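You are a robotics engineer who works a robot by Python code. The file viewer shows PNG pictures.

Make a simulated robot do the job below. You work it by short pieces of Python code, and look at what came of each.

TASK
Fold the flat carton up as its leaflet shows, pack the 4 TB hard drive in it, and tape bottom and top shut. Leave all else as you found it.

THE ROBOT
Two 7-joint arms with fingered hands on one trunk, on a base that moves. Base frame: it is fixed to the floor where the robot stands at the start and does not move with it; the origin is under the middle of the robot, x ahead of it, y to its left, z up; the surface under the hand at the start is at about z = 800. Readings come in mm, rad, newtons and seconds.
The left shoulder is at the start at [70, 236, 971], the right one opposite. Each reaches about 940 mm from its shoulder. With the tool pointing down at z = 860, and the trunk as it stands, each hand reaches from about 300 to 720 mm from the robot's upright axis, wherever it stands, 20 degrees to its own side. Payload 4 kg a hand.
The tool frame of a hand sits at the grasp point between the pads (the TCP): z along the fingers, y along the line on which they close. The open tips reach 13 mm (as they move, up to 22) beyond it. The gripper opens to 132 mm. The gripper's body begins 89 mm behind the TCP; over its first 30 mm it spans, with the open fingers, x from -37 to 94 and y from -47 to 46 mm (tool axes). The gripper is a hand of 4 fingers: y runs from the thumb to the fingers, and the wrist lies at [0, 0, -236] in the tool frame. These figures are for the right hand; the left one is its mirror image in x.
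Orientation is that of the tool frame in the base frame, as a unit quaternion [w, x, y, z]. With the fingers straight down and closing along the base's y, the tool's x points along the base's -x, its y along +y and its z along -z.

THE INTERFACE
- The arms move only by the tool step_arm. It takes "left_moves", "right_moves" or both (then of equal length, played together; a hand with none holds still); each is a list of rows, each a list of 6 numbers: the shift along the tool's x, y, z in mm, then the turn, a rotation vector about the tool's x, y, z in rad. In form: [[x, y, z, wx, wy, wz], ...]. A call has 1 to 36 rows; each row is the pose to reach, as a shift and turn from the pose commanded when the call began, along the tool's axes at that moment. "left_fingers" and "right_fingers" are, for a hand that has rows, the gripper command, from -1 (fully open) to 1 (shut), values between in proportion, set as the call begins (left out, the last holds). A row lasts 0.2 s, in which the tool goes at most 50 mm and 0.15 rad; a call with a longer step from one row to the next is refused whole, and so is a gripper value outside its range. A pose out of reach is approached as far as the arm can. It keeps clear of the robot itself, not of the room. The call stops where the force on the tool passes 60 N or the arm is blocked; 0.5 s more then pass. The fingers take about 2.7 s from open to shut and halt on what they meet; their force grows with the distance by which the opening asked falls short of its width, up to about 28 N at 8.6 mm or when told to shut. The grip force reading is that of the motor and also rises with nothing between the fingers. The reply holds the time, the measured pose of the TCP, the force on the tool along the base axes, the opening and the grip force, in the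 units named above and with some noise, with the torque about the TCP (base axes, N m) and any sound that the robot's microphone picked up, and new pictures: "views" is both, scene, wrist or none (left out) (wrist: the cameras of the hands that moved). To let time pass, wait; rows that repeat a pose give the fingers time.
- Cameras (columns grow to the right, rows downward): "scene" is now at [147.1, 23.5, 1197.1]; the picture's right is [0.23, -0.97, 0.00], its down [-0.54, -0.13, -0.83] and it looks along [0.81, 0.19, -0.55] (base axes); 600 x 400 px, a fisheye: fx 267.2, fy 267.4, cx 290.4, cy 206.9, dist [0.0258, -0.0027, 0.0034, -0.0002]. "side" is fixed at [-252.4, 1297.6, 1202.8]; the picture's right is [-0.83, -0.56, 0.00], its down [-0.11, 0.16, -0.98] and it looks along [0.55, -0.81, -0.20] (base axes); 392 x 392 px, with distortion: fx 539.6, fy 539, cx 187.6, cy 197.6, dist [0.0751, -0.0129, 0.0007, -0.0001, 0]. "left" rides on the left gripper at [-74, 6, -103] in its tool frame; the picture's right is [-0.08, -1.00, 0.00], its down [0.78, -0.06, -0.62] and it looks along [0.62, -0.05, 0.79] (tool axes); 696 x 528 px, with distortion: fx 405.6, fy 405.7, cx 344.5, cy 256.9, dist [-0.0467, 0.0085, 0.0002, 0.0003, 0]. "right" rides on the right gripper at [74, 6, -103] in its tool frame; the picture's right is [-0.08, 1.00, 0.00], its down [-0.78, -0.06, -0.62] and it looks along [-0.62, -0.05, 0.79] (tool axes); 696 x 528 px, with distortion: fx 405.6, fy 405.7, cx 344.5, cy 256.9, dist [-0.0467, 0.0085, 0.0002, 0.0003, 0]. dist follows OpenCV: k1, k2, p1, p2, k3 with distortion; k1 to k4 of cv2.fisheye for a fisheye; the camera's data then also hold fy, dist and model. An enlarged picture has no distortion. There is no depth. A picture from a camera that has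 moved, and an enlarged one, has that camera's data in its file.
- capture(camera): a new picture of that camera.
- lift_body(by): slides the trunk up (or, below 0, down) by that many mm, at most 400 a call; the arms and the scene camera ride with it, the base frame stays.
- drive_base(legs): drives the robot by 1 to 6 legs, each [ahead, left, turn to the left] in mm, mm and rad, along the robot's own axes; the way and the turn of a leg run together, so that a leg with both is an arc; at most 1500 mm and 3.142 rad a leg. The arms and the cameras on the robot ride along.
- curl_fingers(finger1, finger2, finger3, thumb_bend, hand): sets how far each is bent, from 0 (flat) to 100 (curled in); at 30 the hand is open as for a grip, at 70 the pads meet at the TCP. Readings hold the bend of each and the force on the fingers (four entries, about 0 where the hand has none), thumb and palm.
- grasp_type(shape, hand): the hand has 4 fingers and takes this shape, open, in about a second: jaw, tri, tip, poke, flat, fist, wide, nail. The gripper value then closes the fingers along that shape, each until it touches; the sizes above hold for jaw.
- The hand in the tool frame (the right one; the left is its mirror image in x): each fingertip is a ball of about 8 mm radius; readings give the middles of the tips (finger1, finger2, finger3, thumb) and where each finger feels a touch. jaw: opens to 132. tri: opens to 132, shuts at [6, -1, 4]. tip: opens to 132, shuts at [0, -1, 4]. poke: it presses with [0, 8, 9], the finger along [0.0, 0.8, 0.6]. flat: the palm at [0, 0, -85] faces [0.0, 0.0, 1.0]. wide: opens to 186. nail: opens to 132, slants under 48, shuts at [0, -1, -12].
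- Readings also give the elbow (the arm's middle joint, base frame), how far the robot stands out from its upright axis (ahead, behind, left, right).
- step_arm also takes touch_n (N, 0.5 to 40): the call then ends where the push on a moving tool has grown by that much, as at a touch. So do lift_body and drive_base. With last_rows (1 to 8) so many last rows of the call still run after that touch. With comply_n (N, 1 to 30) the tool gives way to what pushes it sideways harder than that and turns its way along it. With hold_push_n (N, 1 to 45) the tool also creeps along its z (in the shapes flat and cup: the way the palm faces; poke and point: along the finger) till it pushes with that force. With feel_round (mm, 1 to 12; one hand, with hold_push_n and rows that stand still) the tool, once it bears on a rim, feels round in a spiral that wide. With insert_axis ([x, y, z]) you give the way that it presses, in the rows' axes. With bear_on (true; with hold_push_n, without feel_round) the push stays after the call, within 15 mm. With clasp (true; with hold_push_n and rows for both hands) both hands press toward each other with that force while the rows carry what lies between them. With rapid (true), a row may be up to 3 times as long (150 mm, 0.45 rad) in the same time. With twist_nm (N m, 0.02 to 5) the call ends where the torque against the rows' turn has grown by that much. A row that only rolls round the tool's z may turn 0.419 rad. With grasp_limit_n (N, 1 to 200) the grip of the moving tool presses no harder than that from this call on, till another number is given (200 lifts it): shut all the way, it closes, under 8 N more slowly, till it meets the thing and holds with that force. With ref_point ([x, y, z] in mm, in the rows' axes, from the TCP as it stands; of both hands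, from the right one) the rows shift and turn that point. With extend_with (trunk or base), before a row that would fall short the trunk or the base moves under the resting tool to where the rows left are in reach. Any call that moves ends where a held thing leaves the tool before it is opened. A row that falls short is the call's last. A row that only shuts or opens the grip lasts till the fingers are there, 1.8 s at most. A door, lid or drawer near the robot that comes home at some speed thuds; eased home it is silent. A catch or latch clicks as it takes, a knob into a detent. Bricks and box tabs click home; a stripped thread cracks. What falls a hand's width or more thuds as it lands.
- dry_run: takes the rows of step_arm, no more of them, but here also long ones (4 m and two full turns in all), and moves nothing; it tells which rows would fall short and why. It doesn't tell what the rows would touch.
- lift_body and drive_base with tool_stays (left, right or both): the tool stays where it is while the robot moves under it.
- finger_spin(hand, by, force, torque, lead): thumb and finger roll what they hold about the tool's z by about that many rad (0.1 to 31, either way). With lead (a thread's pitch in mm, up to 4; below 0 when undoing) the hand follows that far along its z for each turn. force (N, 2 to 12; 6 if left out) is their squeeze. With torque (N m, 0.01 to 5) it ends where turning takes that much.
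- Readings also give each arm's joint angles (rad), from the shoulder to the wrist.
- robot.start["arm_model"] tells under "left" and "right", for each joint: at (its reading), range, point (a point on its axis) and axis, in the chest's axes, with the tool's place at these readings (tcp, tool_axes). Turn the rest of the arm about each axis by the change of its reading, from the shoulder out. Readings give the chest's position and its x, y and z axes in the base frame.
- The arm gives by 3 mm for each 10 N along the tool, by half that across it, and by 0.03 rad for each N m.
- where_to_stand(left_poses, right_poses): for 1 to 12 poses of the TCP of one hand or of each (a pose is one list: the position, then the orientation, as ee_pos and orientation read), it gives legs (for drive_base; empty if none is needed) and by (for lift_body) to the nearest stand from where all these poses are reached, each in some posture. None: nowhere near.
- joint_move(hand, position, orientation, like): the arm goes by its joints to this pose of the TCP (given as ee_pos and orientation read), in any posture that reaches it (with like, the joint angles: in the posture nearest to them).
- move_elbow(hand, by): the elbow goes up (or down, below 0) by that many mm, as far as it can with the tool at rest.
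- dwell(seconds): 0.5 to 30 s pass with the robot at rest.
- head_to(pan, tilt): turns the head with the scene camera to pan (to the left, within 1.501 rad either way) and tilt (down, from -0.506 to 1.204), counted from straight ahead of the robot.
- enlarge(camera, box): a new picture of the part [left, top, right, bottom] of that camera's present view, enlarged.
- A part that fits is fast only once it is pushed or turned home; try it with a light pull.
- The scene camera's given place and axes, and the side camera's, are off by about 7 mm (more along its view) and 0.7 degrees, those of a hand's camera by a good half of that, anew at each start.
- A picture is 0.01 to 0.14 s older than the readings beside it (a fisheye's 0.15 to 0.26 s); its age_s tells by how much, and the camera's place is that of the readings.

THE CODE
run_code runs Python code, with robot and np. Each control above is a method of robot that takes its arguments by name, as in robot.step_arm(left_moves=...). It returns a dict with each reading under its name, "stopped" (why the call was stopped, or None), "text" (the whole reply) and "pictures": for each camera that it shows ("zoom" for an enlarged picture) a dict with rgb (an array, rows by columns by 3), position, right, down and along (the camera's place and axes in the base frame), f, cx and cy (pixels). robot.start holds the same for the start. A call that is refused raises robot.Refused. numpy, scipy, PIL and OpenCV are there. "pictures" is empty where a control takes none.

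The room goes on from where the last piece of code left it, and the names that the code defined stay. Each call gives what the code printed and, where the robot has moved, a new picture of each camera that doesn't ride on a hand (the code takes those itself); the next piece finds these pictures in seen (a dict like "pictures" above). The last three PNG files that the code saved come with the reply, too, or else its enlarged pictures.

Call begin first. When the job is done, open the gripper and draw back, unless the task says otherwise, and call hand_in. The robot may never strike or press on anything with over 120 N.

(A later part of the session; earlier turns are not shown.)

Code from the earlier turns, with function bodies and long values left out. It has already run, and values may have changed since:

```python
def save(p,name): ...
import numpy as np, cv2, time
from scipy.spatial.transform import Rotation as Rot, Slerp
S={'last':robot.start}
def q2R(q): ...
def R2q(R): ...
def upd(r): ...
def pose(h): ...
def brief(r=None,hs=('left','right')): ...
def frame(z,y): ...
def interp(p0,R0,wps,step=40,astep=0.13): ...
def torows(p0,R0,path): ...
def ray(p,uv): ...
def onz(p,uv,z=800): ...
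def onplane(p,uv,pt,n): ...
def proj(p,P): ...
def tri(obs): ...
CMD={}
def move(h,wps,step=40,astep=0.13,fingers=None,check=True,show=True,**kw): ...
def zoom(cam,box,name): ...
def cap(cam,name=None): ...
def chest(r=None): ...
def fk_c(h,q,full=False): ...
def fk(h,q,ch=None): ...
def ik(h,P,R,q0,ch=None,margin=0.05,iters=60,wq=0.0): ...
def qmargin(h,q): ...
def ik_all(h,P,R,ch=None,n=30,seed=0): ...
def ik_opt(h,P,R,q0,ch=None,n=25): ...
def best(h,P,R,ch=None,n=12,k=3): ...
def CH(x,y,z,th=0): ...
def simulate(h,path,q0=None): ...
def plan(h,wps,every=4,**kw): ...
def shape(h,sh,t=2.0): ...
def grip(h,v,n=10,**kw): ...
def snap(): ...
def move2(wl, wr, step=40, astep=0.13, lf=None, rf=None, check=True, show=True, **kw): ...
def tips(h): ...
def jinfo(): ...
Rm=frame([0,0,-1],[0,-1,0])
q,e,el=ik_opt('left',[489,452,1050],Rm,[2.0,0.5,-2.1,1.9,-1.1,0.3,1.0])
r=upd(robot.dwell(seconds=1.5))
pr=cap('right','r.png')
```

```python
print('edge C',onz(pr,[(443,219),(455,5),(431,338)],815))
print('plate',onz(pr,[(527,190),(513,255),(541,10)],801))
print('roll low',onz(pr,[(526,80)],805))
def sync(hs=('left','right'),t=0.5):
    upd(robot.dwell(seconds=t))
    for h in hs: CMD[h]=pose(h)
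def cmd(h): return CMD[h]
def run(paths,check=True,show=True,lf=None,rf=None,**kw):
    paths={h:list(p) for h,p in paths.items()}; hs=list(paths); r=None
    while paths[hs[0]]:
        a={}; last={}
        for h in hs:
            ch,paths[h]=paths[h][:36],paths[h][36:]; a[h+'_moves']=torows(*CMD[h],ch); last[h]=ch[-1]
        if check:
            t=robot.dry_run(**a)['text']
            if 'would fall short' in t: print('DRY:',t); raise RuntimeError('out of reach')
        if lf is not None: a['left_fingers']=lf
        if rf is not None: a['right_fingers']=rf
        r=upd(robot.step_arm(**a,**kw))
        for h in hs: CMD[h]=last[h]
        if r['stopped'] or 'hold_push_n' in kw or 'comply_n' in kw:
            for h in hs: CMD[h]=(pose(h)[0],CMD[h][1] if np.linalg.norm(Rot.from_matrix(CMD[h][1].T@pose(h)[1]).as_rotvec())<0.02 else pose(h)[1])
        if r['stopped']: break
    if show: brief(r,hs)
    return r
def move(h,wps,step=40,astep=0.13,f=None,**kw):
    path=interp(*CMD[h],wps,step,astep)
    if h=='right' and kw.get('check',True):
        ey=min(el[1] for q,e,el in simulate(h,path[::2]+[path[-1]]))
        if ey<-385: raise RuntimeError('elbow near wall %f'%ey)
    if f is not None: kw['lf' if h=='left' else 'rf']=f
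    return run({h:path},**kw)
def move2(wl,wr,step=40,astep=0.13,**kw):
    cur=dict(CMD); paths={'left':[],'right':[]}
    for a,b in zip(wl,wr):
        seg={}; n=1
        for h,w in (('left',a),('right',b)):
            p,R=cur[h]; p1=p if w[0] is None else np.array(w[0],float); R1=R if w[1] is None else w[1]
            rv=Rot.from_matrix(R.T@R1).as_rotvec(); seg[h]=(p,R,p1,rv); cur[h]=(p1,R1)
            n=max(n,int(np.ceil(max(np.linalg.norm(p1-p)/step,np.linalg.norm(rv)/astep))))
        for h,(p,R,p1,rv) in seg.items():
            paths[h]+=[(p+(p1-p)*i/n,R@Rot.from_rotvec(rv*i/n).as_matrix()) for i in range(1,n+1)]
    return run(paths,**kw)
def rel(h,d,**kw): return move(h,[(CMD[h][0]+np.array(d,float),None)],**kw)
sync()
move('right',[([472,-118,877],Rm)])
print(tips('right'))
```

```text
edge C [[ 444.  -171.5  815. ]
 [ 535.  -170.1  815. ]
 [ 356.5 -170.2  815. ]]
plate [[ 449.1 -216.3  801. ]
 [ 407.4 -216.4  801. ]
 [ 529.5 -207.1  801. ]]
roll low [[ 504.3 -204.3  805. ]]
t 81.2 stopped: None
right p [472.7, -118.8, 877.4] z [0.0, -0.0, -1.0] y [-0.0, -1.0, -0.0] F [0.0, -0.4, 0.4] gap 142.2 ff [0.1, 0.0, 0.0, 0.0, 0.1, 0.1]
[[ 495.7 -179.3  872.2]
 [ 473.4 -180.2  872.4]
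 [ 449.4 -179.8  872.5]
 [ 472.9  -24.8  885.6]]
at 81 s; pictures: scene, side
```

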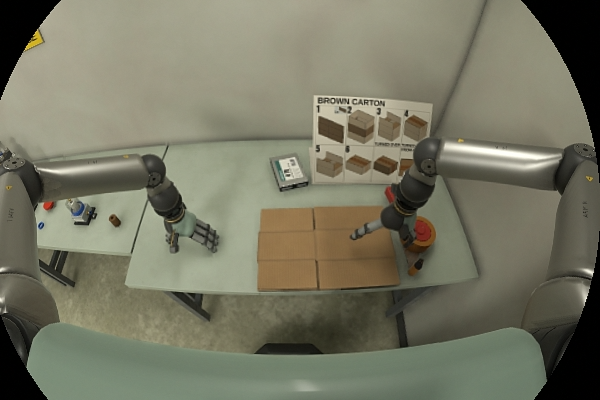

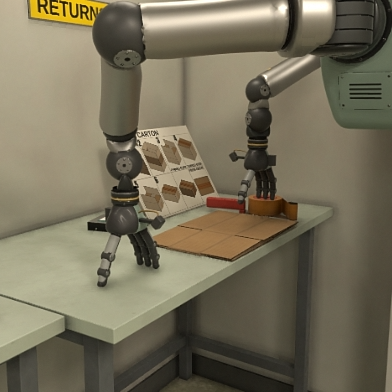

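```python
def Rx(a): return Rot.from_euler('x',a,degrees=True).as_matrix()
def Ry(a): return Rot.from_euler('y',a,degrees=True).as_matrix()
def Rz(a): return Rot.from_euler('z',a,degrees=True).as_matrix()
def at(pt,R,off): return (np.array(pt,float)-R@np.array(off,float),R)
Rp=Rx(5)@Rm; FT=np.array([0,61,5.])
move('right',[at([476,-184,865],Rp,FT)]); print(tips('right'))
move('right',[at([476,-184,810],Rp,FT)],step=4,touch_n=2); print(tips('right'))
pr=cap('right','r.png')
```

```text
t 82.5 stopped: None
right p [473.7, -122.9, 875.0] z [0.0, 0.08, -1.0] y [-0.0, -1.0, -0.08] F [-0.7, 0.2, 0.7] gap 142.2 ff [0.0, 0.1, 0.1, 0.1, 0.0, 0.1]
[[ 496.7 -182.8  864.7]
 [ 474.4 -183.7  864.9]
 [ 450.4 -183.2  865.1]
 [ 473.9  -29.9  891.1]]
t 85.8 stopped: None
right p [474.4, -123.9, 820.8] z [0.0, 0.08, -1.0] y [-0.0, -1.0, -0.08] F [-0.2, -0.4, -0.2] gap 141.4 ff [0.8, 0.0, 0.0, 0.0, 0.0, 0.0]
[[ 496.8 -183.6  810.7]
 [ 475.  -184.7  810.7]
 [ 451.  -184.2  810.9]
 [ 474.8  -30.9  836.9]]
at 86 s; pictures: scene, side, r.png
```

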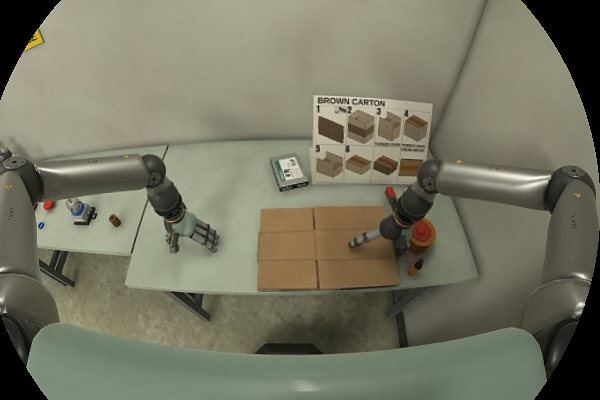

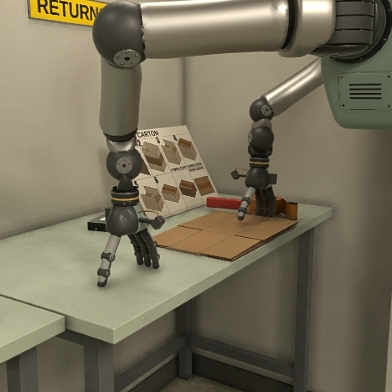

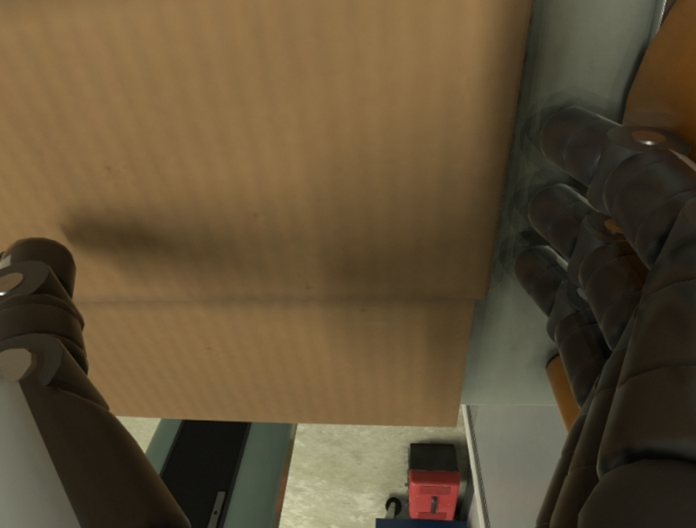

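```python
rel('left',[0,0,-1.5])
move('right',[at([476,-165,810],Rp,FT),at([486,-70,810],Rp,FT)],step=10)
move('right',[at([486,-40,810],Rp,FT)],step=2,touch_n=4); print(tips('right'),tips('left')); brief()
zoom('side',[110,180,260,290],'z1.png');
```

```text
t 86.5 stopped: None
left p [489.5, 450.8, 810.7] z [0.0, -0.0, -1.0] y [-0.0, -1.0, 0.0] F [0.1, 1.4, 4.8] gap 131.4 ff [1.5, 1.5, 0.3, 0.0, 0.8, 0.1]
t 89.4 stopped: None
right p [485.8, -12.0, 820.1] z [0.0, 0.08, -1.0] y [-0.0, -1.0, -0.08] F [0.1, -0.3, 0.4] gap 142.4 ff [0.1, 0.2, 0.1, 0.1, 0.0, 0.1]
t 92.9 stopped: stopped in row 15 (right hand): the force on the tool changed by as much as was asked; the commanded pose now lies on the row's line, as far along as the tool got
right p [483.7, 13.7, 821.7] z [0.0, 0.08, -1.0] y [-0.0, -1.0, -0.08] F [-0.2, -1.6, -1.0] gap 140.7 ff [0.7, 0.5, 0.7, 0.0, 0.0, 0.0]
[[506.5 -44.9 811.1]
 [483.6 -45.1 810.5]
 [460.6 -44.2 811.4]
 [483.9 106.7 837.4]] [[465.6 379.4 807.7]
 [489.5 379.9 807.4]
 [512.4 378.9 808.5]
 [489.  527.4 809.3]]
t 92.9 stopped: stopped in row 15 (right hand): the force on the tool changed by as much as was asked; the commanded pose now lies on the row's line, as far along as the tool got
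left p [489.2, 451.9, 813.0] z [0.0, -0.0, -1.0] y [-0.0, -1.0, 0.0] F [-0.6, 2.9, 2.0] gap 130.4 ff [2.1, 1.3, 0.5, 0.0, 0.3, 0.1]
right p [483.7, 13.7, 821.7] z [0.0, 0.08, -1.0] y [-0.0, -1.0, -0.08] F [-0.2, -1.6, -1.0] gap 140.7 ff [0.7, 0.5, 0.7, 0.0, 0.0, 0.0]
at 93 s; pictures: scene, side, z1.png
```

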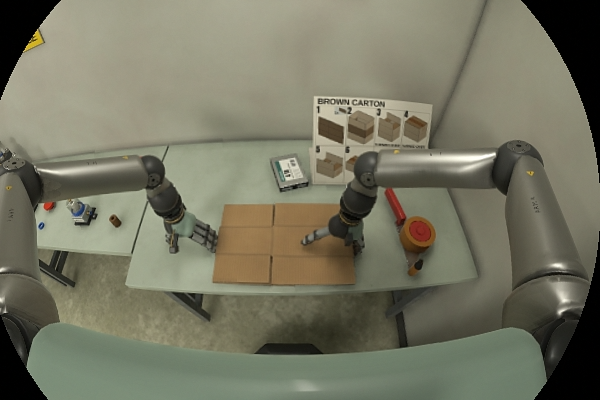

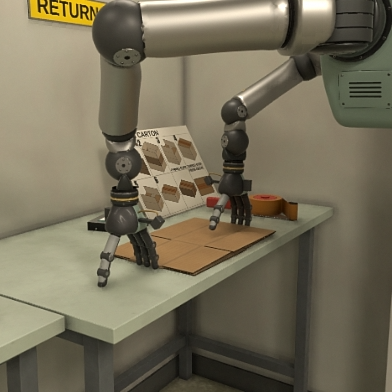

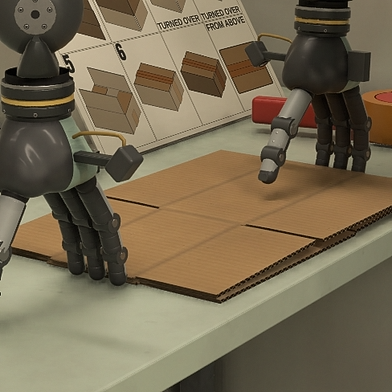

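```python
Dy=128.6
def arc(th,pre=3,dz=-4): 
    t=np.radians(th); return at([486,Dy-166*np.cos(t)-8+pre,803+166*np.sin(t)+dz],Rp,FT)
for th in (5,8,12,17,24):
    move('right',[arc(th)],step=3,show=False); r=S['last']; print(th,r['right_force'],r['left_force'],r['right_finger forces'],tips('right')[1],tips('left')[1])
zoom('side',[110,160,270,290],'z1.png');
```

```text
5 [0.4, -3.9, 1.1] [0.6, 2.5, 2.2] [0.9, 1.9, 1.0, 0.0, 0.0, 0.1] [484.3 -46.7 811.7] [488.6 377.3 808.3]
8 [-0.3, -8.8, -0.2] [-0.3, 8.1, 3.3] [3.3, 3.7, 2.3, 0.1, 0.0, 0.0] [485.4 -43.6 820.6] [488.8 380.8 807.4]
12 [0.5, -3.7, -0.3] [-0.1, 5.9, 0.4] [1.8, 1.5, 1.3, 0.0, 0.0, 0.0] [485.7 -44.3 831.9] [489.2 376.9 807.2]
17 [-0.1, -9.3, 0.6] [-0.7, 7.8, 2.4] [2.8, 3.1, 3.4, 0.0, 0.0, 0.0] [487.5 -38.3 846.4] [488.5 380.1 806.6]
24 [-0.6, -10.8, 3.0] [-1.0, 9.9, 2.4] [3.3, 3.6, 4.5, 0.1, 0.0, 0.0] [485.5 -33.3 864.9] [490.  381.6 808.9]
at 100 s; pictures: scene, side, z1.png
```

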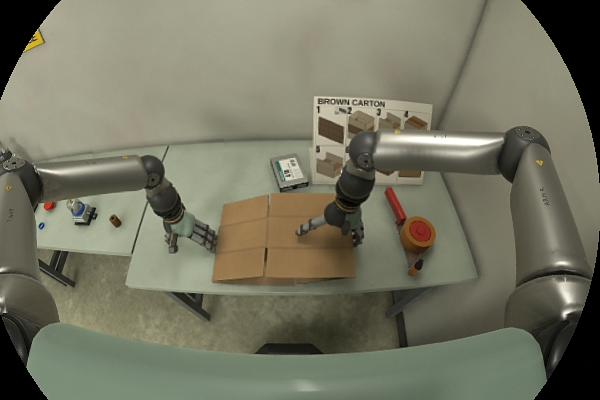

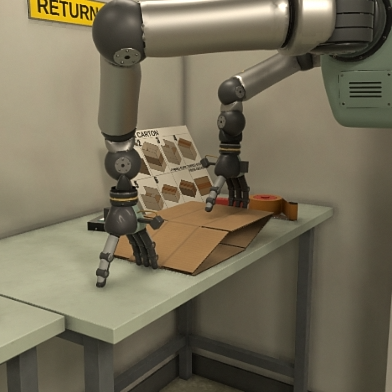

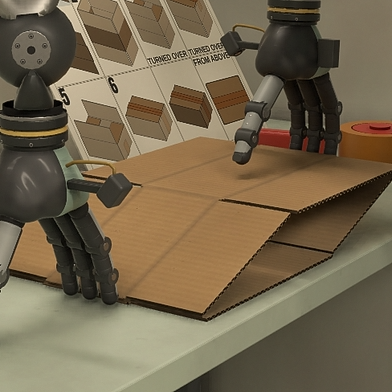

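```python
for th,dz in ((32,-9),(40,-13),(50,-16),(60,-18)):
    move('right',[arc(th,dz=dz)],step=5,show=False); r=S['last']; print(th,r['right_force'],r['left_force'],r['right_finger forces'],tips('right')[1],tips('left')[1])
zoom('side',[110,130,280,290],'z1.png');
```

```text
32 [0.2, -15.1, 5.3] [0.8, 11.6, 1.6] [6.0, 4.7, 5.3, 0.0, 0.0, 0.0] [485.6 -23.8 883.1] [490.1 381.8 808.3]
40 [-0.7, -11.7, 5.8] [0.3, 11.1, 2.7] [4.9, 4.2, 4.2, 0.1, 0.0, 0.1] [485.7 -11.8 901.2] [489.5 382.  808.4]
50 [-1.8, -14.1, 10.0] [0.4, 13.0, 2.5] [6.7, 6.0, 6.3, 0.0, 0.1, 0.0] [486.9   3.7 919.4] [489.5 384.1 808.4]
60 [-2.0, -17.9, 19.3] [0.3, 13.5, 1.9] [9.2, 8.6, 9.1, 0.0, 0.0, 0.0] [486.   26.8 940.3] [489.  384.4 808.5]
at 106 s; pictures: scene, side, z1.png
```

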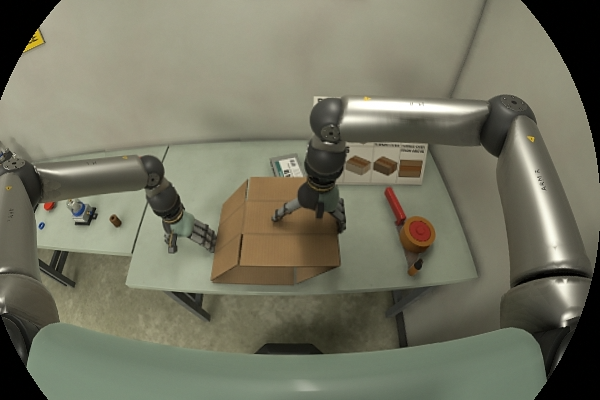

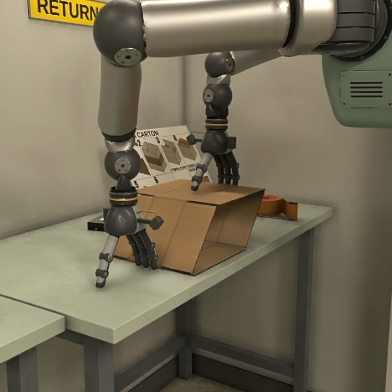

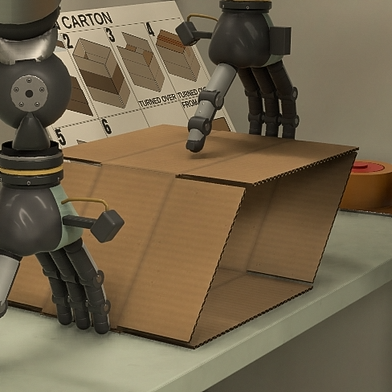

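```python
move('right',[arc(60,dz=-8)],step=3); brief()
z=zoom('scene',[190,160,370,300],'z1.png')
```

```text
t 107.0 stopped: None
right p [485.9, 98.2, 953.8] z [0.0, 0.05, -1.0] y [-0.0, -1.0, -0.05] F [0.0, -10.8, 14.0] gap 146.0 ff [6.3, 5.5, 6.0, 0.0, 0.0, 0.0]
t 107.0 stopped: None
left p [488.1, 458.4, 813.0] z [0.0, 0.0, -1.0] y [0.01, -1.0, -0.0] F [0.2, 13.7, 1.4] gap 131.6 ff [6.2, 5.3, 3.6, 0.0, 0.1, 0.0]
right p [485.9, 98.2, 953.8] z [0.0, 0.05, -1.0] y [-0.0, -1.0, -0.05] F [0.0, -10.8, 14.0] gap 146.0 ff [6.3, 5.5, 6.0, 0.0, 0.0, 0.0]
at 107 s; pictures: scene, side, z1.png
```

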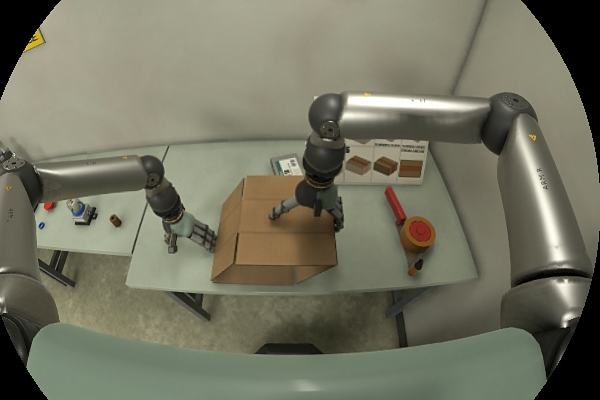

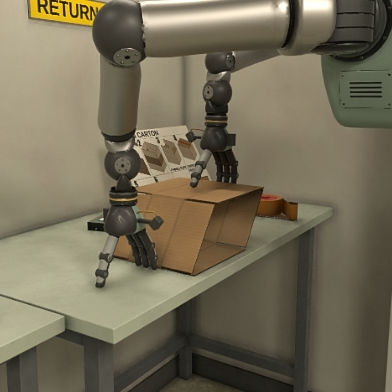

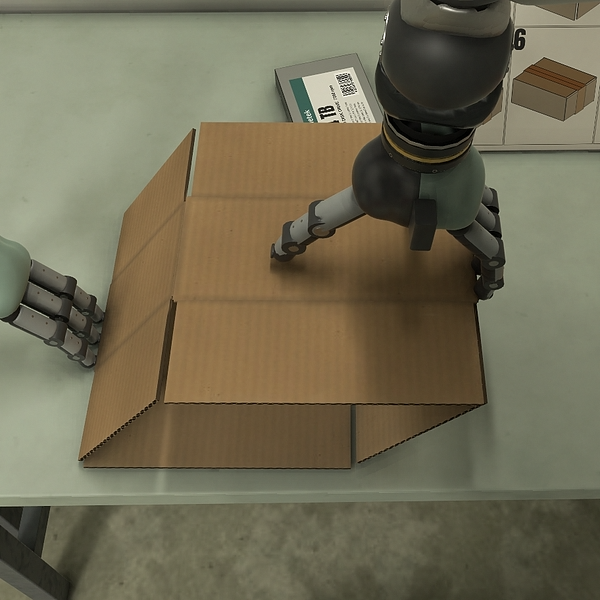

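```python
b=onz(z,[(85,467),(351,468)],802); print(b)
print(onplane(z,[(165,403),(486,404),(158,400),(79,460),(358,463)],b[0],[1,0,0]))
def meanF(h,t=0.5):
    r=upd(robot.dwell(seconds=t)); return np.array(r.get(h+'_mean force',r[h+'_force']))
th=61.
for i in range(5):
    F=meanF('right'); t=np.radians(th); rad=np.array([0,-np.cos(t),np.sin(t)]); tan=np.array([0,np.sin(t),np.cos(t)])
    print(round(th),'F',F,'radial',round(F@rad,1),'tang',round(-F@tan,1),'L',S['last']['left_force'],tips('right')[1])
    d=rad*np.clip((F@rad-5)*0.5,-3,6)+tan*166*np.radians(4.5)
    rel('right',d,step=4,show=False); th+=4.5
F=meanF('right'); print(F)
zoom('side',[110,130,280,290],'z1.png');
```

```text
[[369.7 371.5 802. ]
 [369.3 141.  802. ]]
[[369.7 278.5 942. ]
 [369.7  44.7 941.4]
 [369.7 282.6 947.4]
 [369.7 372.2 819.8]
 [369.7 135.2 813.8]]
61 F [ -0.1 -11.4  12.4] radial 16.4 tang 4.0 L [0.3, 13.6, 1.7] [485.5  34.1 947.1]
66 F [-0.1 -5.7  7.5] radial 9.2 tang 2.0 L [-0.5, 4.4, 0.6] [485.9  58.2 948.3]
70 F [ 0.6 -3.6  4.5] radial 5.4 tang 1.9 L [0.7, 1.4, 0.9] [484.3  69.4 955.9]
74 F [-0.  -3.3  4.1] radial 4.9 tang 2.1 L [-0.2, 2.4, 2.0] [486.3  81.1 962. ]
79 F [-0.1 -2.   3.8] radial 4.1 tang 1.2 L [-0.1, 3.4, 0.7] [485.3  95.  964.7]
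[-0.2 -1.9  3.8]
at 116 s; pictures: scene, side, z1.png
```

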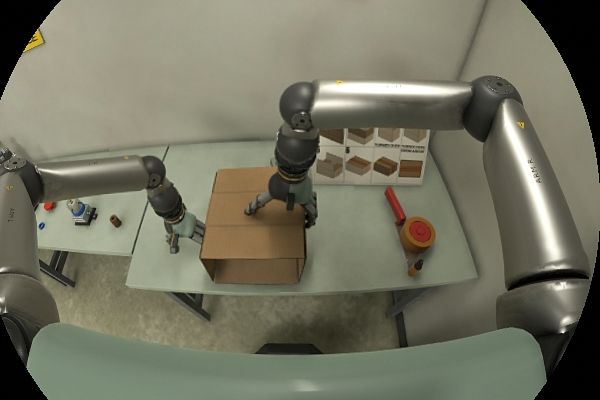

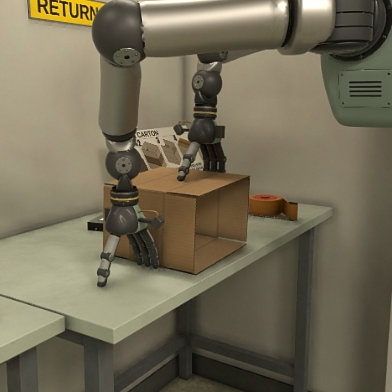

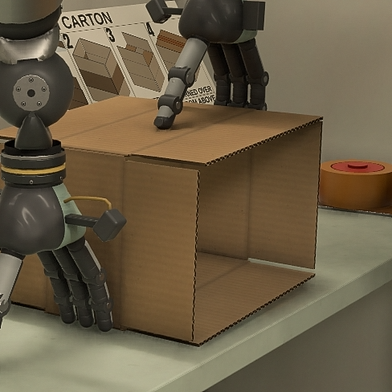

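```python
def arcstep(dth,Frad=4,show=True):
    global th
    F=meanF('right'); t=np.radians(th); rad=np.array([0,-np.cos(t),np.sin(t)]); tan=np.array([0,np.sin(t),np.cos(t)])
    if show: print(round(th),'F',F,'radial',round(F@rad,1),'tang',round(-F@tan,1),'L',S['last']['left_force'],tips('right')[1],S['last']['right_finger forces'])
    t=np.radians(th+dth/2); tan=np.array([0,np.sin(t),np.cos(t)])
    d=rad*np.clip((F@rad-Frad)*0.4,-1,6)+tan*166*np.radians(dth)
    rel('right',d,step=4,show=False); th+=dth
for d in (5,5,-5,-5,-5,-5,-5,-5): arcstep(d,Frad=2)
print(meanF('right'),S['last']['right_finger forces'])
zoom('side',[110,130,280,290],'z1.png');
```

```text
84 F [-0.5 -1.9  4.2] radial 4.4 tang 1.4 L [0.1, 3.6, 1.3] [486.1 108.7 965.7] [2.0, 1.4, 1.9, 0.0, 5.9, 0.0]
88 F [-0.2 -0.9 -0.1] radial -0.0 tang 0.9 L [-0.9, 1.2, -0.1] [487.  124.2 969. ] [0.4, 0.1, 0.4, 0.0, 0.1, 0.1]
94 F [-0.  -1.5  0.2] radial 0.1 tang 1.5 L [-0.7, 2.2, 0.1] [487.8 138.4 966.9] [0.5, 0.2, 0.7, 0.0, 0.0, 0.0]
88 F [-0.1 -1.  -0.6] radial -0.5 tang 1.0 L [-0.5, -0.9, 0.4] [487.  124.8 966.8] [0.4, 0.0, 0.3, 0.1, 0.0, 0.1]
84 F [-0.1 -0.2 -0.2] radial -0.1 tang 0.2 L [-0.1, 0.2, 0.4] [486.9 109.3 965.2] [0.3, 0.1, 0.4, 0.1, 0.0, 0.0]
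78 F [-0.1 -0.3 -0. ] radial 0.1 tang 0.3 L [-0.1, 1.2, 0.5] [486.5  94.4 961.4] [0.3, 0.0, 0.1, 0.0, 0.0, 0.1]
74 F [ 0.3 -0.7  0.4] radial 0.6 tang 0.6 L [-0.3, -0.4, 1.2] [486.3  81.6 956.9] [0.3, 0.0, 0.1, 0.0, 0.0, 0.1]
68 F [ 0.1 -0.1  0. ] radial 0.0 tang 0.1 L [-0.4, -0.4, 0.9] [485.6  65.8 951. ] [0.1, 0.0, 0.1, 0.0, 0.0, 0.0]
[-0.2 -1.5  2. ] [0.3, 0.0, 0.2, 0.0, 0.1, 0.1]
at 131 s; pictures: scene, side, z1.png
```

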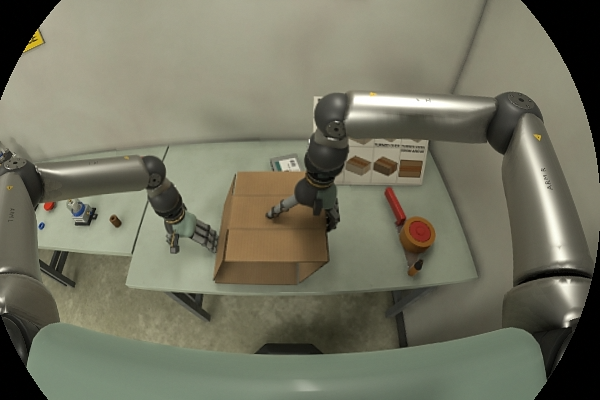

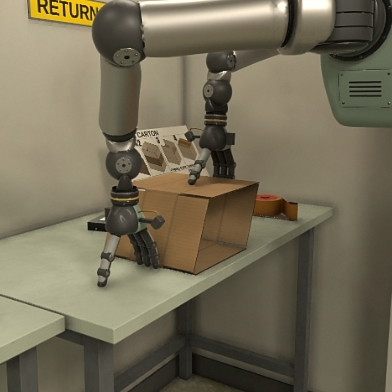

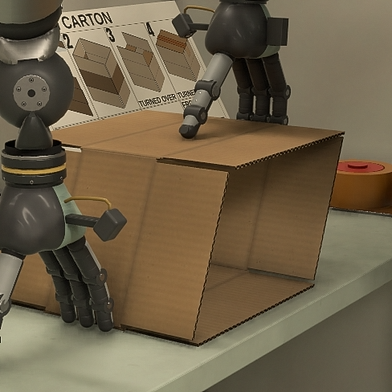

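```python
for d in (9,9,9): arcstep(d,Frad=2,show=False)
print(th,tips('right'))
move('left',[([489,480,830],Rm),([470,560,900],Rm)])
rel('right',[0,0,-2],show=False)
for d in (5,5,5,5,5,4): arcstep(d,Frad=4)
print(meanF('right'),S['last']['right_finger forces'],tips('right'))
zoom('side',[110,130,280,290],'z1.png');
```

```text
90.5 [[509.9 128.7 963.9]
 [486.9 128.4 963.2]
 [464.8 128.7 962.8]
 [486.7 271.5 988.4]]
t 139.3 stopped: stopped in row 3 (right hand): the held thing left the tool; the commanded pose is now the measured one
left p [491.1, 471.8, 828.8] z [-0.0, -0.0, -1.0] y [0.0, -1.0, 0.0] F [-0.1, -0.1, -0.6] gap 130.7 ff [0.1, 0.1, 0.0, 0.0, 0.1, 0.0]
90 F [-0.2 -1.   0.1] radial 0.1 tang 1.0 L [1.1, 0.8, 1.0] [488.1 129.5 963. ] [0.7, 0.0, 0.4, 0.1, 0.0, 0.0]
96 F [-0.2 -1.1  0.6] radial 0.5 tang 1.2 L [0.2, 2.0, 0.2] [487.  145.1 958.6] [0.7, 0.0, 0.5, 0.0, 0.0, 0.1]
100 F [-0.1 -1.5  1.2] radial 0.9 tang 1.7 L [0.1, 2.4, -1.0] [487.1 159.2 957.7] [0.8, 0.2, 0.7, 0.1, 0.3, 0.0]
106 F [-0.1 -1.3  0.2] radial -0.2 tang 1.3 L [0.3, 1.8, -0.9] [487.  171.1 953.8] [0.8, 0.3, 0.5, 0.1, 0.1, 0.1]
110 F [-3.1 -7.   9.7] radial 6.6 tang 9.9 L [0.0, 8.0, -5.4] [487.3 181.4 950.2] [3.8, 3.1, 3.5, 0.0, 8.2, 0.0]
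116 F [  0.5 -11.8  10.1] radial 4.0 tang 15.0 L [-0.3, 14.0, -4.7] [489.4 187.8 946.1] [5.4, 4.8, 5.3, 0.0, 8.9, 0.0]
[ -2.2 -13.8  12.2] [4.4, 3.9, 4.3, 0.1, 10.6, 0.0] [[511.6 200.2 941.2]
 [487.9 198.9 939.9]
 [465.  199.9 940. ]
 [488.3 349.3 967.3]]
at 151 s; pictures: scene, side, z1.png
```

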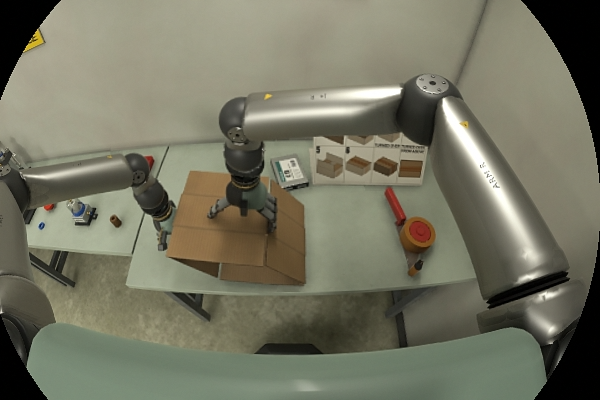

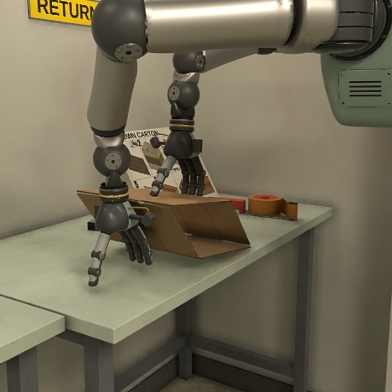

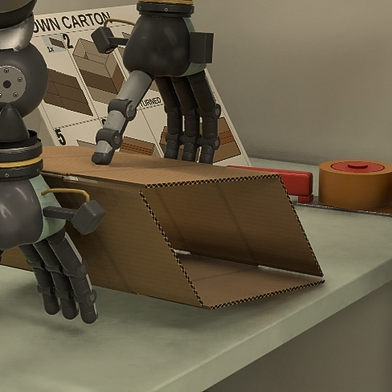

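```python
z=zoom('scene',[150,160,330,300],'z1.png')
_run=run
def run(paths,**kw):
    ok=kw.pop('stop_ok',False)
    r=_run(paths,**kw)
    if r['stopped'] and not ok and not any(k in kw for k in ('touch_n','twist_nm')):
        raise RuntimeError('stopped: '+r['stopped'])
    return r
rel('right',[0,-14,9],step=3,stop_ok=True)
rel('right',[0,-20,14],step=3,stop_ok=True)
rel('right',[0,-20,8],step=3,stop_ok=True)
move('left',[([470,560,900],Rm)],stop_ok=True)
```

```text
t 152.6 stopped: None
right p [488.1, 246.6, 957.7] z [0.0, 0.08, -1.0] y [-0.0, -1.0, -0.08] F [0.0, -2.1, 1.5] gap 136.5 ff [1.1, 0.9, 1.0, 0.0, 0.0, 0.1]
t 155.1 stopped: stopped in row 9 (right hand): the held thing left the tool; the commanded pose is now the measured one
right p [486.9, 225.8, 970.4] z [0.0, 0.08, -1.0] y [-0.0, -1.0, -0.08] F [0.6, 0.3, 1.0] gap 134.4 ff [0.1, 0.0, 0.0, 0.0, 0.0, 0.0]
t 157.1 stopped: None
right p [487.6, 206.7, 979.7] z [0.0, 0.08, -1.0] y [-0.0, -1.0, -0.08] F [-0.6, 0.3, 0.0] gap 133.8 ff [0.0, 0.0, 0.0, 0.1, 0.1, 0.0]
t 158.3 stopped: None
left p [469.8, 562.1, 901.0] z [0.0, -0.01, -1.0] y [-0.0, -1.0, 0.01] F [0.0, 0.4, -0.4] gap 131.7 ff [0.0, 0.1, 0.0, 0.0, 0.1, 0.0]
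at 158 s; pictures: scene, side, z1.png
```

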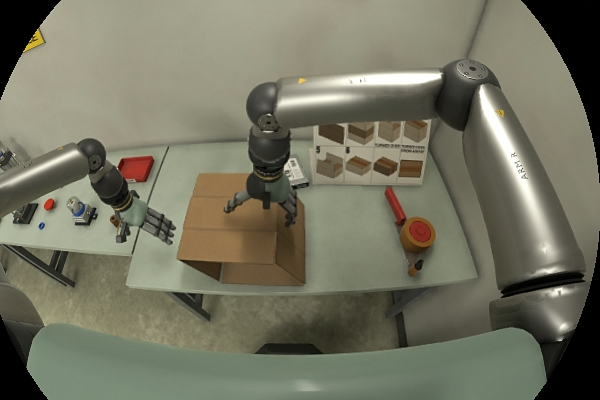

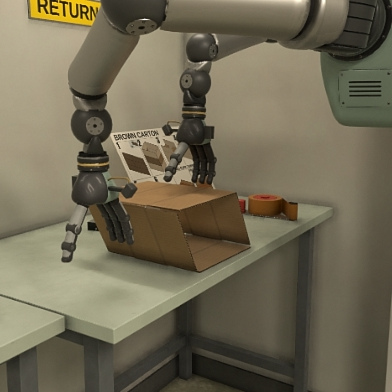

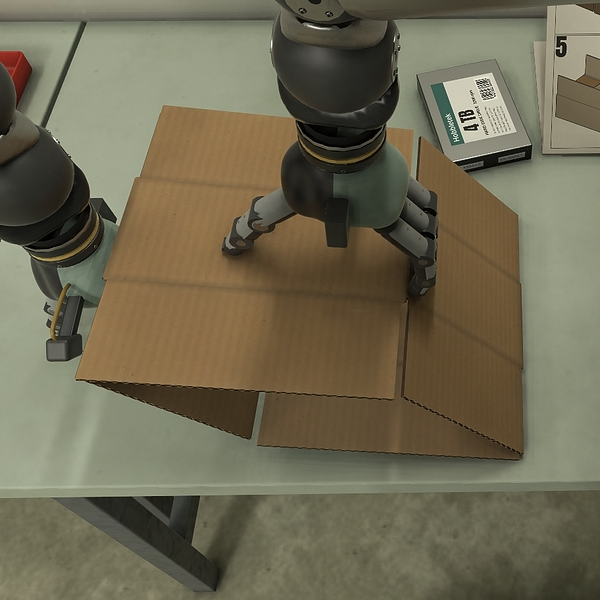

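```python
b=onz(z,[(259,445),(521,459)],802); print(b)
e=(b[0]-b[1]); e/=np.linalg.norm(e); n=np.array([e[1],-e[0],0])
print(onplane(z,[(76,379),(394,399)],b[0],n))
move('right',[([470,150,1040],Rm),([470,-20,1040],Rm)])
z=zoom('scene',[150,160,330,300],'z1.png')
```

```text
[[381.7 351.2 802. ]
 [369.4 113.4 802. ]]
[[387.6 465.5 933.1]
 [374.8 217.8 925.8]]
t 160.5 stopped: None
right p [471.0, -19.1, 1040.3] z [0.0, 0.0, -1.0] y [0.0, -1.0, 0.0] F [0.1, 0.4, -0.5] gap 133.7 ff [0.1, 0.0, 0.0, 0.0, 0.1, 0.1]
at 160 s; pictures: scene, side, z1.png
```

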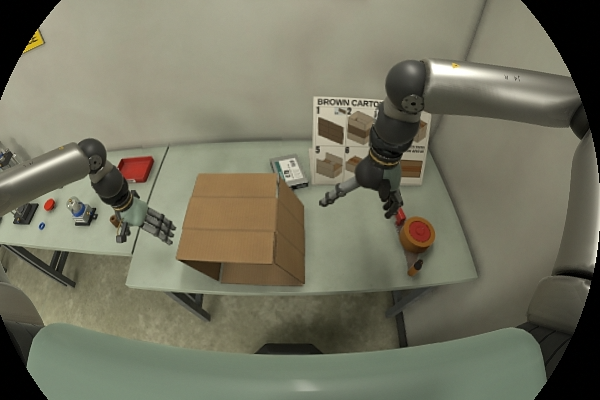

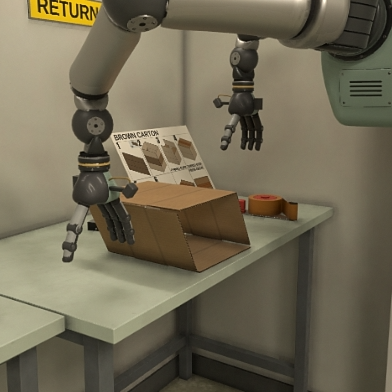

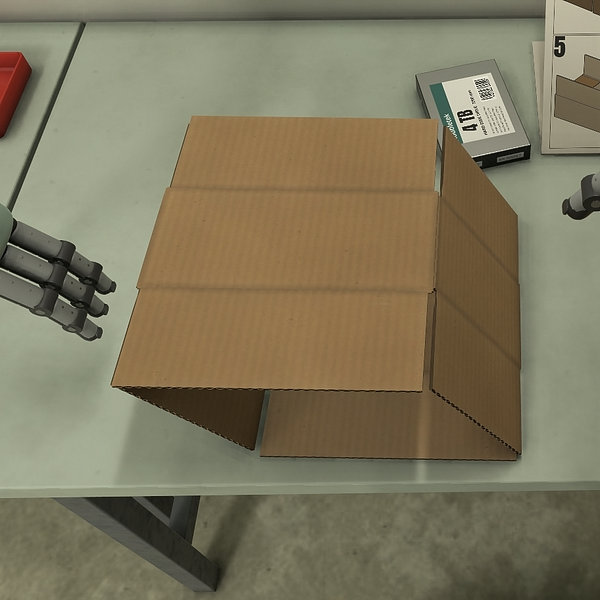

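```python
def tubeang(z,bl,br,tl,tr):
    b=onz(z,[bl,br],802); e=(b[0]-b[1]); e/=np.linalg.norm(e); n=np.array([e[1],-e[0],0])
    t=onplane(z,[tl,tr],b[0],n); d=t.mean(0)-b.mean(0)
    print(b,t,'angle',90+np.degrees(np.arctan2(d@e,d[2])),'yaw',np.degrees(np.arctan2(-e[0],e[1])))
    return b,t
b,t=tubeang(z,(261,456),(518,459),(111,385),(422,391))
print(onz(z,[(520,285),(521,368)],802))
shape('right','wide'); sync()
TH=np.array(S['last']['right_fingertips'][3]); print(TH)
move2([at([505,450,945],Rm,[0,74,5])],[at([505,85,860],Rm,TH)])
move('right',[at([505,95,816],Rm,TH)],step=10)
print(tips('right'),tips('left'))
```

```text
[[371.8 347.  802. ]
 [369.5 115.3 802. ]] [[372.6 424.4 957.1]
 [370.3 193.5 952.4]] angle 116.97772284654056 yaw -0.5663236454260973
[[550.8 108.  802. ]
 [458.1 109.9 802. ]]
[   0.3 -103.5  -16.2]
t 165.6 stopped: None
left p [505.7, 525.6, 950.7] z [0.0, -0.0, -1.0] y [0.0, -1.0, 0.0] F [-0.5, 0.3, -1.0] gap 131.7 ff [0.0, 0.1, 0.0, 0.1, 0.0, 0.0]
right p [502.4, -19.0, 841.6] z [0.0, -0.0, -1.0] y [-0.0, -1.0, 0.0] F [0.1, 0.4, 0.0] gap 184.4 ff [0.0, 0.0, 0.1, 0.1, 0.0, 0.1]
t 167.1 stopped: None
right p [503.1, -10.0, 799.8] z [0.0, -0.0, -1.0] y [-0.0, -1.0, 0.0] F [0.4, -0.7, -1.7] gap 184.4 ff [0.0, 0.0, 0.0, 0.1, 0.1, 0.0]
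[[ 525.1 -111.6  812.9]
 [ 502.5 -111.7  813.2]
 [ 480.4 -111.5  812.3]
 [ 503.3   92.6  817.1]] [[482.7 451.4 944.2]
 [505.5 450.8 944.6]
 [529.3 450.2 945. ]
 [505.6 601.3 945.9]]
at 167 s; pictures: scene, side
```

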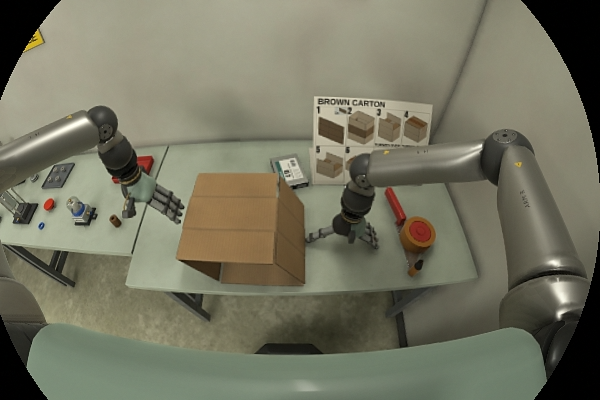

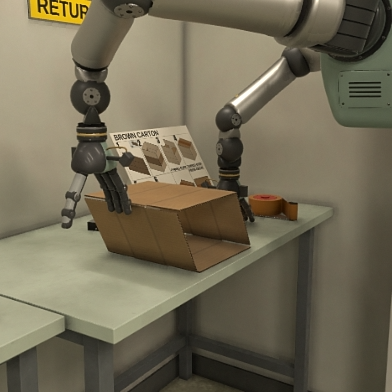

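```python
def larc(th,Ay=344,rr=152,off=10):
    t=np.radians(th); d=np.array([0,-np.cos(t),np.sin(t)]); nn=np.array([0,np.sin(t),np.cos(t)])
    return at(np.array([505,Ay,802])+rr*d+off*nn,Rm,[0,74,5])
for th in (118,108,98,88,82,76):
    move('left',[larc(th)],step=5,show=False); F=meanF('left'); print(th,F,S['last']['right_force'],S['last']['left_finger forces'],tips('left')[1])
z0=zoom('scene',[170,160,350,300],'z0.png')
move('left',[larc(90),larc(100),larc(110,off=20)],step=5)
z=zoom('scene',[170,160,350,300],'z1.png')
```

```text
118 [ 0.1 -0.1 -0.4] [-0.5, 0.3, -1.0] [0.0, 0.0, 0.0, 0.1, 0.0, 0.1] [505.7 424.8 932.9]
108 [-0.3 -0.1 -0.1] [0.8, -0.7, -0.1] [0.0, 0.1, 0.1, 0.1, 0.0, 0.1] [505.5 400.6 944. ]
98 [0.1 0.  0.2] [0.1, -0.7, 0.3] [0.0, 0.0, 0.0, 0.0, 0.1, 0.0] [505.9 374.5 954.1]
88 [-0.1  0.2 -0.3] [0.4, 0.1, 0.1] [0.1, 0.0, 0.2, 0.1, 0.1, 0.0] [505.6 347.3 954.3]
82 [0.6 0.7 0.1] [-0.6, -1.2, -0.1] [0.1, 0.2, 0.5, 0.1, 0.1, 0.0] [506.4 333.  954.1]
76 [ 0.2  1.2 -0.2] [0.7, -1.0, -0.9] [0.1, 0.1, 0.7, 0.0, 0.0, 0.0] [506.3 316.9 954.4]
t 183.6 stopped: None
left p [505.0, 489.4, 942.3] z [0.0, -0.0, -1.0] y [-0.0, -1.0, 0.0] F [0.5, 0.2, -0.8] gap 130.7 ff [0.0, 0.0, 0.0, 0.0, 0.1, 0.0]
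at 184 s; pictures: scene, side, z0.png, z1.png
```

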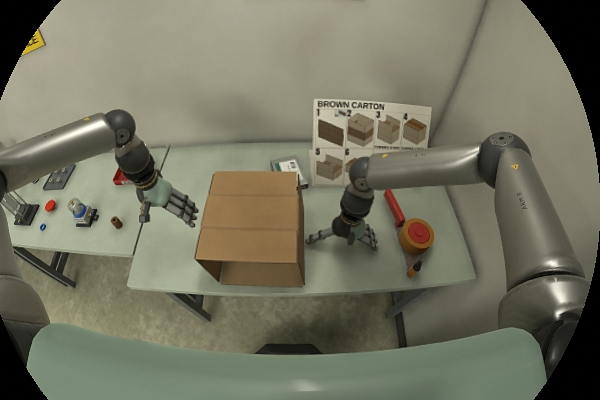

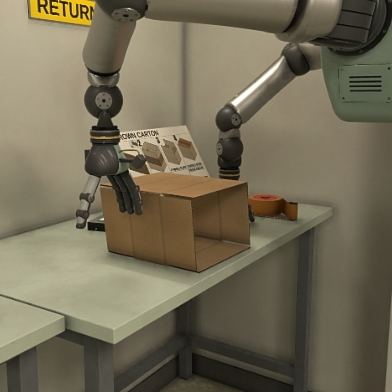

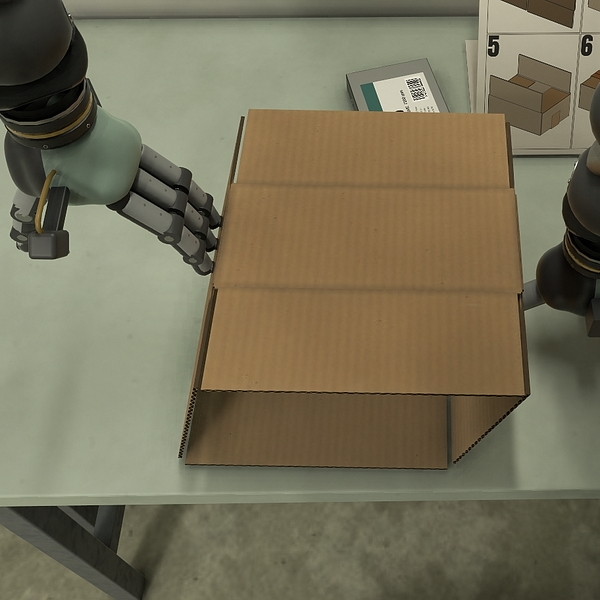

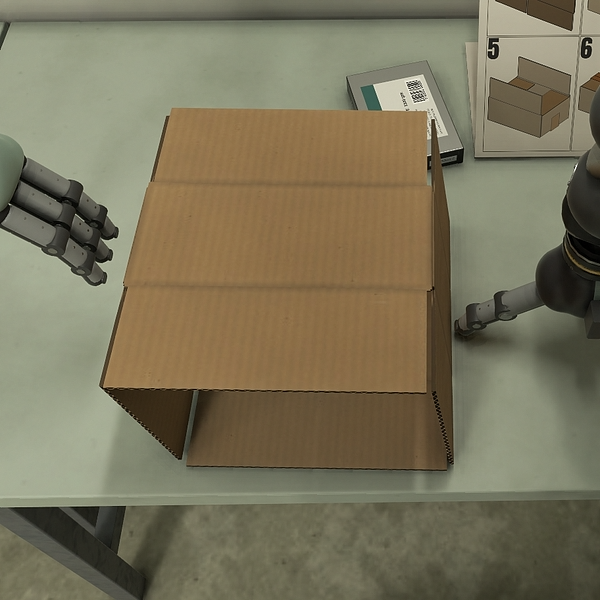

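```python
tubeang(z0,(185,464),(447,468),(203,390),(527,395));
tubeang(z,(187,465),(446,470),(105,387),(426,392));
print(S['last']['chest position'],S['last']['chest axes'],z['position'],z0['position'])
```

```text
[[372.2 349.6 802. ]
 [369.  117.9 802. ]] [[371.5 300.1 965. ]
 [368.3  66.8 964.4]] angle 72.82992573118992 yaw -0.7819648767328439
[[372.4 349.  802. ]
 [368.4 119.  802. ]] [[372.8 370.9 970.4]
 [368.7 139.9 971.9]] angle 97.21997489766258 yaw -1.0041568021547362
[4.6, 153.3, 1324.3] [[1.0, 0.0012, -0.0039], [-0.0012, 1.0, -0.0009], [0.0039, 0.0009, 1.0]] [ 133.3  152.9 1518.9] [ 133.5  152.2 1515.2]
at 184 s; pictures: none, as the robot has not moved
```

```python
move('left',[larc(100),larc(90),larc(80),larc(70)],step=5); print(meanF('left'),S['last']['right_force'])
move('left',[larc(80),larc(90),larc(100),larc(105,off=30)],step=5)
z=zoom('scene',[170,160,350,300],'z1.png')
```

```text
t 189.3 stopped: None
left p [505.5, 377.1, 954.1] z [0.0, -0.0, -1.0] y [-0.0, -1.0, 0.0] F [0.3, 1.2, 1.1] gap 131.1 ff [1.1, 0.0, 0.1, 0.0, 0.1, 0.0]
[-0.5  0.8  0.5] [-0.8, 0.6, -1.2]
t 195.3 stopped: None
left p [503.5, 486.8, 946.1] z [0.0, -0.0, -1.0] y [-0.0, -1.0, 0.0] F [1.1, -0.6, -0.1] gap 131.1 ff [0.1, 0.0, 0.1, 0.0, 0.1, 0.0]
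at 195 s; pictures: scene, side, z1.png
```

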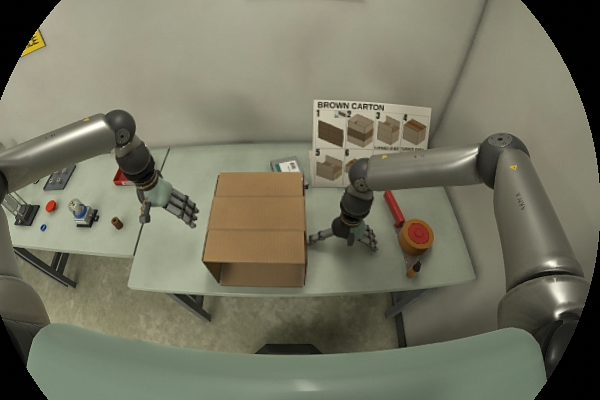

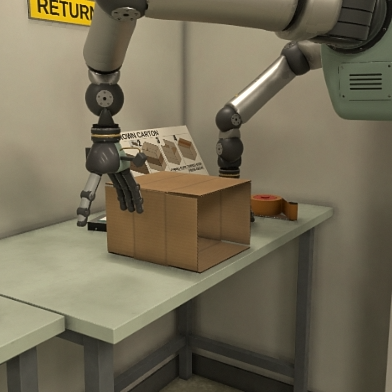

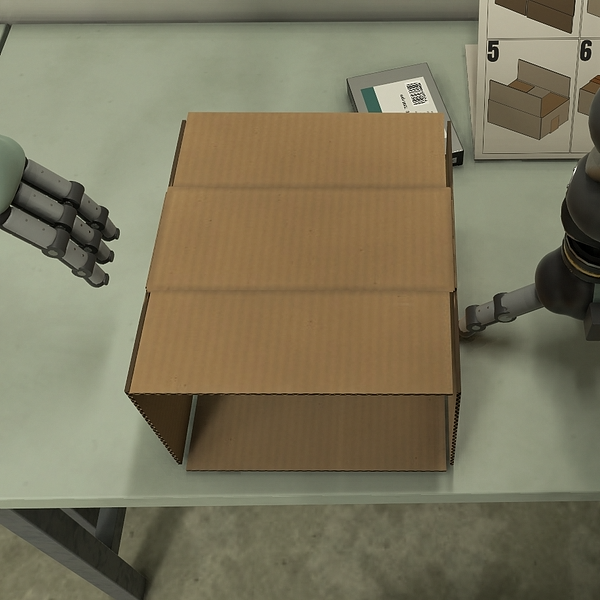

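```python
b,t=tubeang(z,(187,470),(446,471),(131,393),(453,395))
print(onz(z,[(187,112),(446,113),(166,186),(452,188),(146,289),(456,290),(131,393),(453,395)],970))
# gun hand poses for a seam heading
def gunR(X,alpha):
    X=np.array(X,float); Z=np.array([0,0,1.]); a=np.radians(alpha)
    u=X*np.cos(a)+Z*np.sin(a); v=-X*np.sin(a)+Z*np.cos(a); return u,v,np.cross(u,v)
def tape_poses(c,psi,ztop,sgn=1,ug=200):
    X=np.array([np.cos(np.radians(psi)),np.sin(np.radians(psi)),0]); out=[]
    for s,dz,al in ((-133,-50,80),(-120,13,80),(0,13,60),(120,13,40),(133,-50,40),(133,-50,60)):
        u,v,w=gunR(X,al); P=np.array([c[0],c[1],ztop+dz])+X*s+u*ug+v*32
        out.append((P,frame(w,sgn*v)))
    return out
for zc in (1200,1320):
 for psi in (90,120,150,180):
  for sgn in (1,-1):
    ps=tape_poses((540,250),psi,985,sgn); ch=CH(0,250,zc)
    res=[]
    for m,q,el in best('right',*ps[2],ch,n=8,k=2):
        ms=[]
        for P,R in ps:
            q2,e,el2=ik_opt('right',P,R,q,ch,n=10); ms.append(round(qmargin('right',q2),2) if e<3e-3 else -1)
        res.append((ms,np.round(q,1).tolist(),el.round().tolist()))
    print(zc,psi,sgn,res)
```

```text
[[369.1 349.3 802. ]
 [368.6 118.8 802. ]] [[369.1 352.1 971.9]
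 [368.6 120.4 970.4]] angle 90.73320807058334 yaw -0.11380498189476912
[[643.9 355.8 970. ]
 [643.3 118.4 970. ]
 [558.4 360.2 970. ]
 [556.8 115.5 970. ]
 [456.6 358.2 970. ]
 [456.2 115.3 970. ]
 [369.9 352.8 970. ]
 [368.8 120.3 970. ]]
1200 90 1 []
1200 90 -1 []
1200 120 1 [([-1, -1, 0.07, -1, -1, 0.18], [1.7, 0.4, -1.4, 2.4, -1.2, -1.4, -2.5], [393.0, -106.0, 1234.0]), ([0.19, 0.13, 0.07, 0.25, 0.21, 0.23], [2.0, 0.3, -2.3, 2.4, 1.2, -1.4, 2.1], [377.0, -83.0, 1327.0])]
1200 120 -1 [([0.2, 0.17, 0.07, -1, -1, 0.18], [0.7, 0.2, -1.2, 2.4, 1.2, -1.2, -2.5], [304.0, -12.0, 946.0])]
1200 150 1 [([-1, -1, 0.07, -1, -1, -1], [-0.9, 2.3, 0.7, 2.4, 0.6, -0.4, 2.6], [281.0, -222.0, 1343.0]), ([0.29, 0.2, 0.07, -1, -1, -1], [1.5, 1.0, -1.6, 2.4, 0.0, -0.4, 2.6], [273.0, -268.0, 1193.0])]
1200 150 -1 [([0.68, 0.62, 0.09, -1, -1, -1], [0.5, 0.3, -0.2, 2.4, -1.1, -0.4, -0.7], [261.0, -84.0, 928.0]), ([0.13, 0.23, 0.07, -1, -1, -1], [-0.9, 2.3, 0.6, 2.4, 0.6, -0.4, -0.5], [281.0, -222.0, 1344.0])]
1200 180 1 [([0.43, 0.4, 0.4, -1, -1, -1], [1.6, 1.1, -1.7, 2.1, 0.1, 0.5, 2.6], [258.0, -278.0, 1210.0]), ([-1, -1, 0.22, -1, -1, -1], [-0.9, 2.3, 0.6, 2.1, 0.6, 0.5, 2.8], [273.0, -240.0, 1324.0])]
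1200 180 -1 [([1.03, 1.07, 0.4, -1, -1, -1], [1.0, 1.0, -0.9, 2.1, -0.4, 0.5, -0.7], [259.0, -261.0, 1104.0]), ([1.03, 1.07, 0.4, -1, -1, -1], [1.6, 1.1, -1.7, 2.1, 0.1, 0.5, -0.5], [258.0, -278.0, 1207.0])]
1320 90 1 []
1320 90 -1 [([0.14, 0.06, 0.15, -1, -1, -1], [0.2, -0.3, -1.1, 2.0, 1.3, -0.3, -2.8], [143.0, 129.0, 1000.0])]
1320 120 1 [([-1, -1, 0.16, 0.12, 0.13, 0.19], [1.9, 0.1, -2.1, 2.4, -1.0, -1.6, -2.0], [399.0, -8.0, 1425.0]), ([0.33, 0.22, 0.16, 0.27, 0.33, 0.4], [0.3, 0.3, -1.1, 2.4, 0.7, -0.8, 1.0], [182.0, -73.0, 1002.0])]
1320 120 -1 [([0.33, 0.22, 0.16, 0.17, 0.32, 0.4], [0.5, 0.4, -1.3, 2.4, 0.9, -0.8, -2.1], [231.0, -98.0, 1033.0]), ([0.33, 0.22, 0.16, 0.18, 0.3, 0.4], [0.1, 0.2, -0.9, 2.4, 0.5, -0.7, -2.2], [133.0, -38.0, 982.0])]
1320 150 1 [([0.52, 0.42, 0.16, -1, 0.12, 0.07], [1.1, 1.0, -1.6, 2.4, 0.3, -0.3, 2.1], [261.0, -261.0, 1226.0])]
1320 150 -1 [([0.79, 0.67, 0.17, -1, 0.11, 0.07], [0.1, 0.4, -0.2, 2.3, -0.8, -0.3, -1.2], [142.0, -101.0, 999.0]), ([0.77, 0.66, 0.17, -1, 0.11, 0.06], [0.3, 0.6, -0.5, 2.4, -0.5, -0.3, -1.2], [167.0, -178.0, 1046.0])]
1320 180 1 [([0.75, 0.63, 0.48, -1, 0.1, 0.17], [1.3, 1.0, -1.6, 2.0, 0.0, 0.6, 2.3], [260.0, -271.0, 1262.0])]
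1320 180 -1 [([0.96, 1.04, 0.48, -1, 0.11, 0.18], [0.6, 0.9, -0.7, 2.0, -0.6, 0.5, -1.1], [230.0, -237.0, 1140.0]), ([0.97, 1.05, 0.48, -1, 0.11, 0.17], [0.8, 1.0, -1.0, 2.0, -0.4, 0.6, -1.0], [239.0, -260.0, 1189.0])]
at 195 s; pictures: none, as the robot has not moved
```

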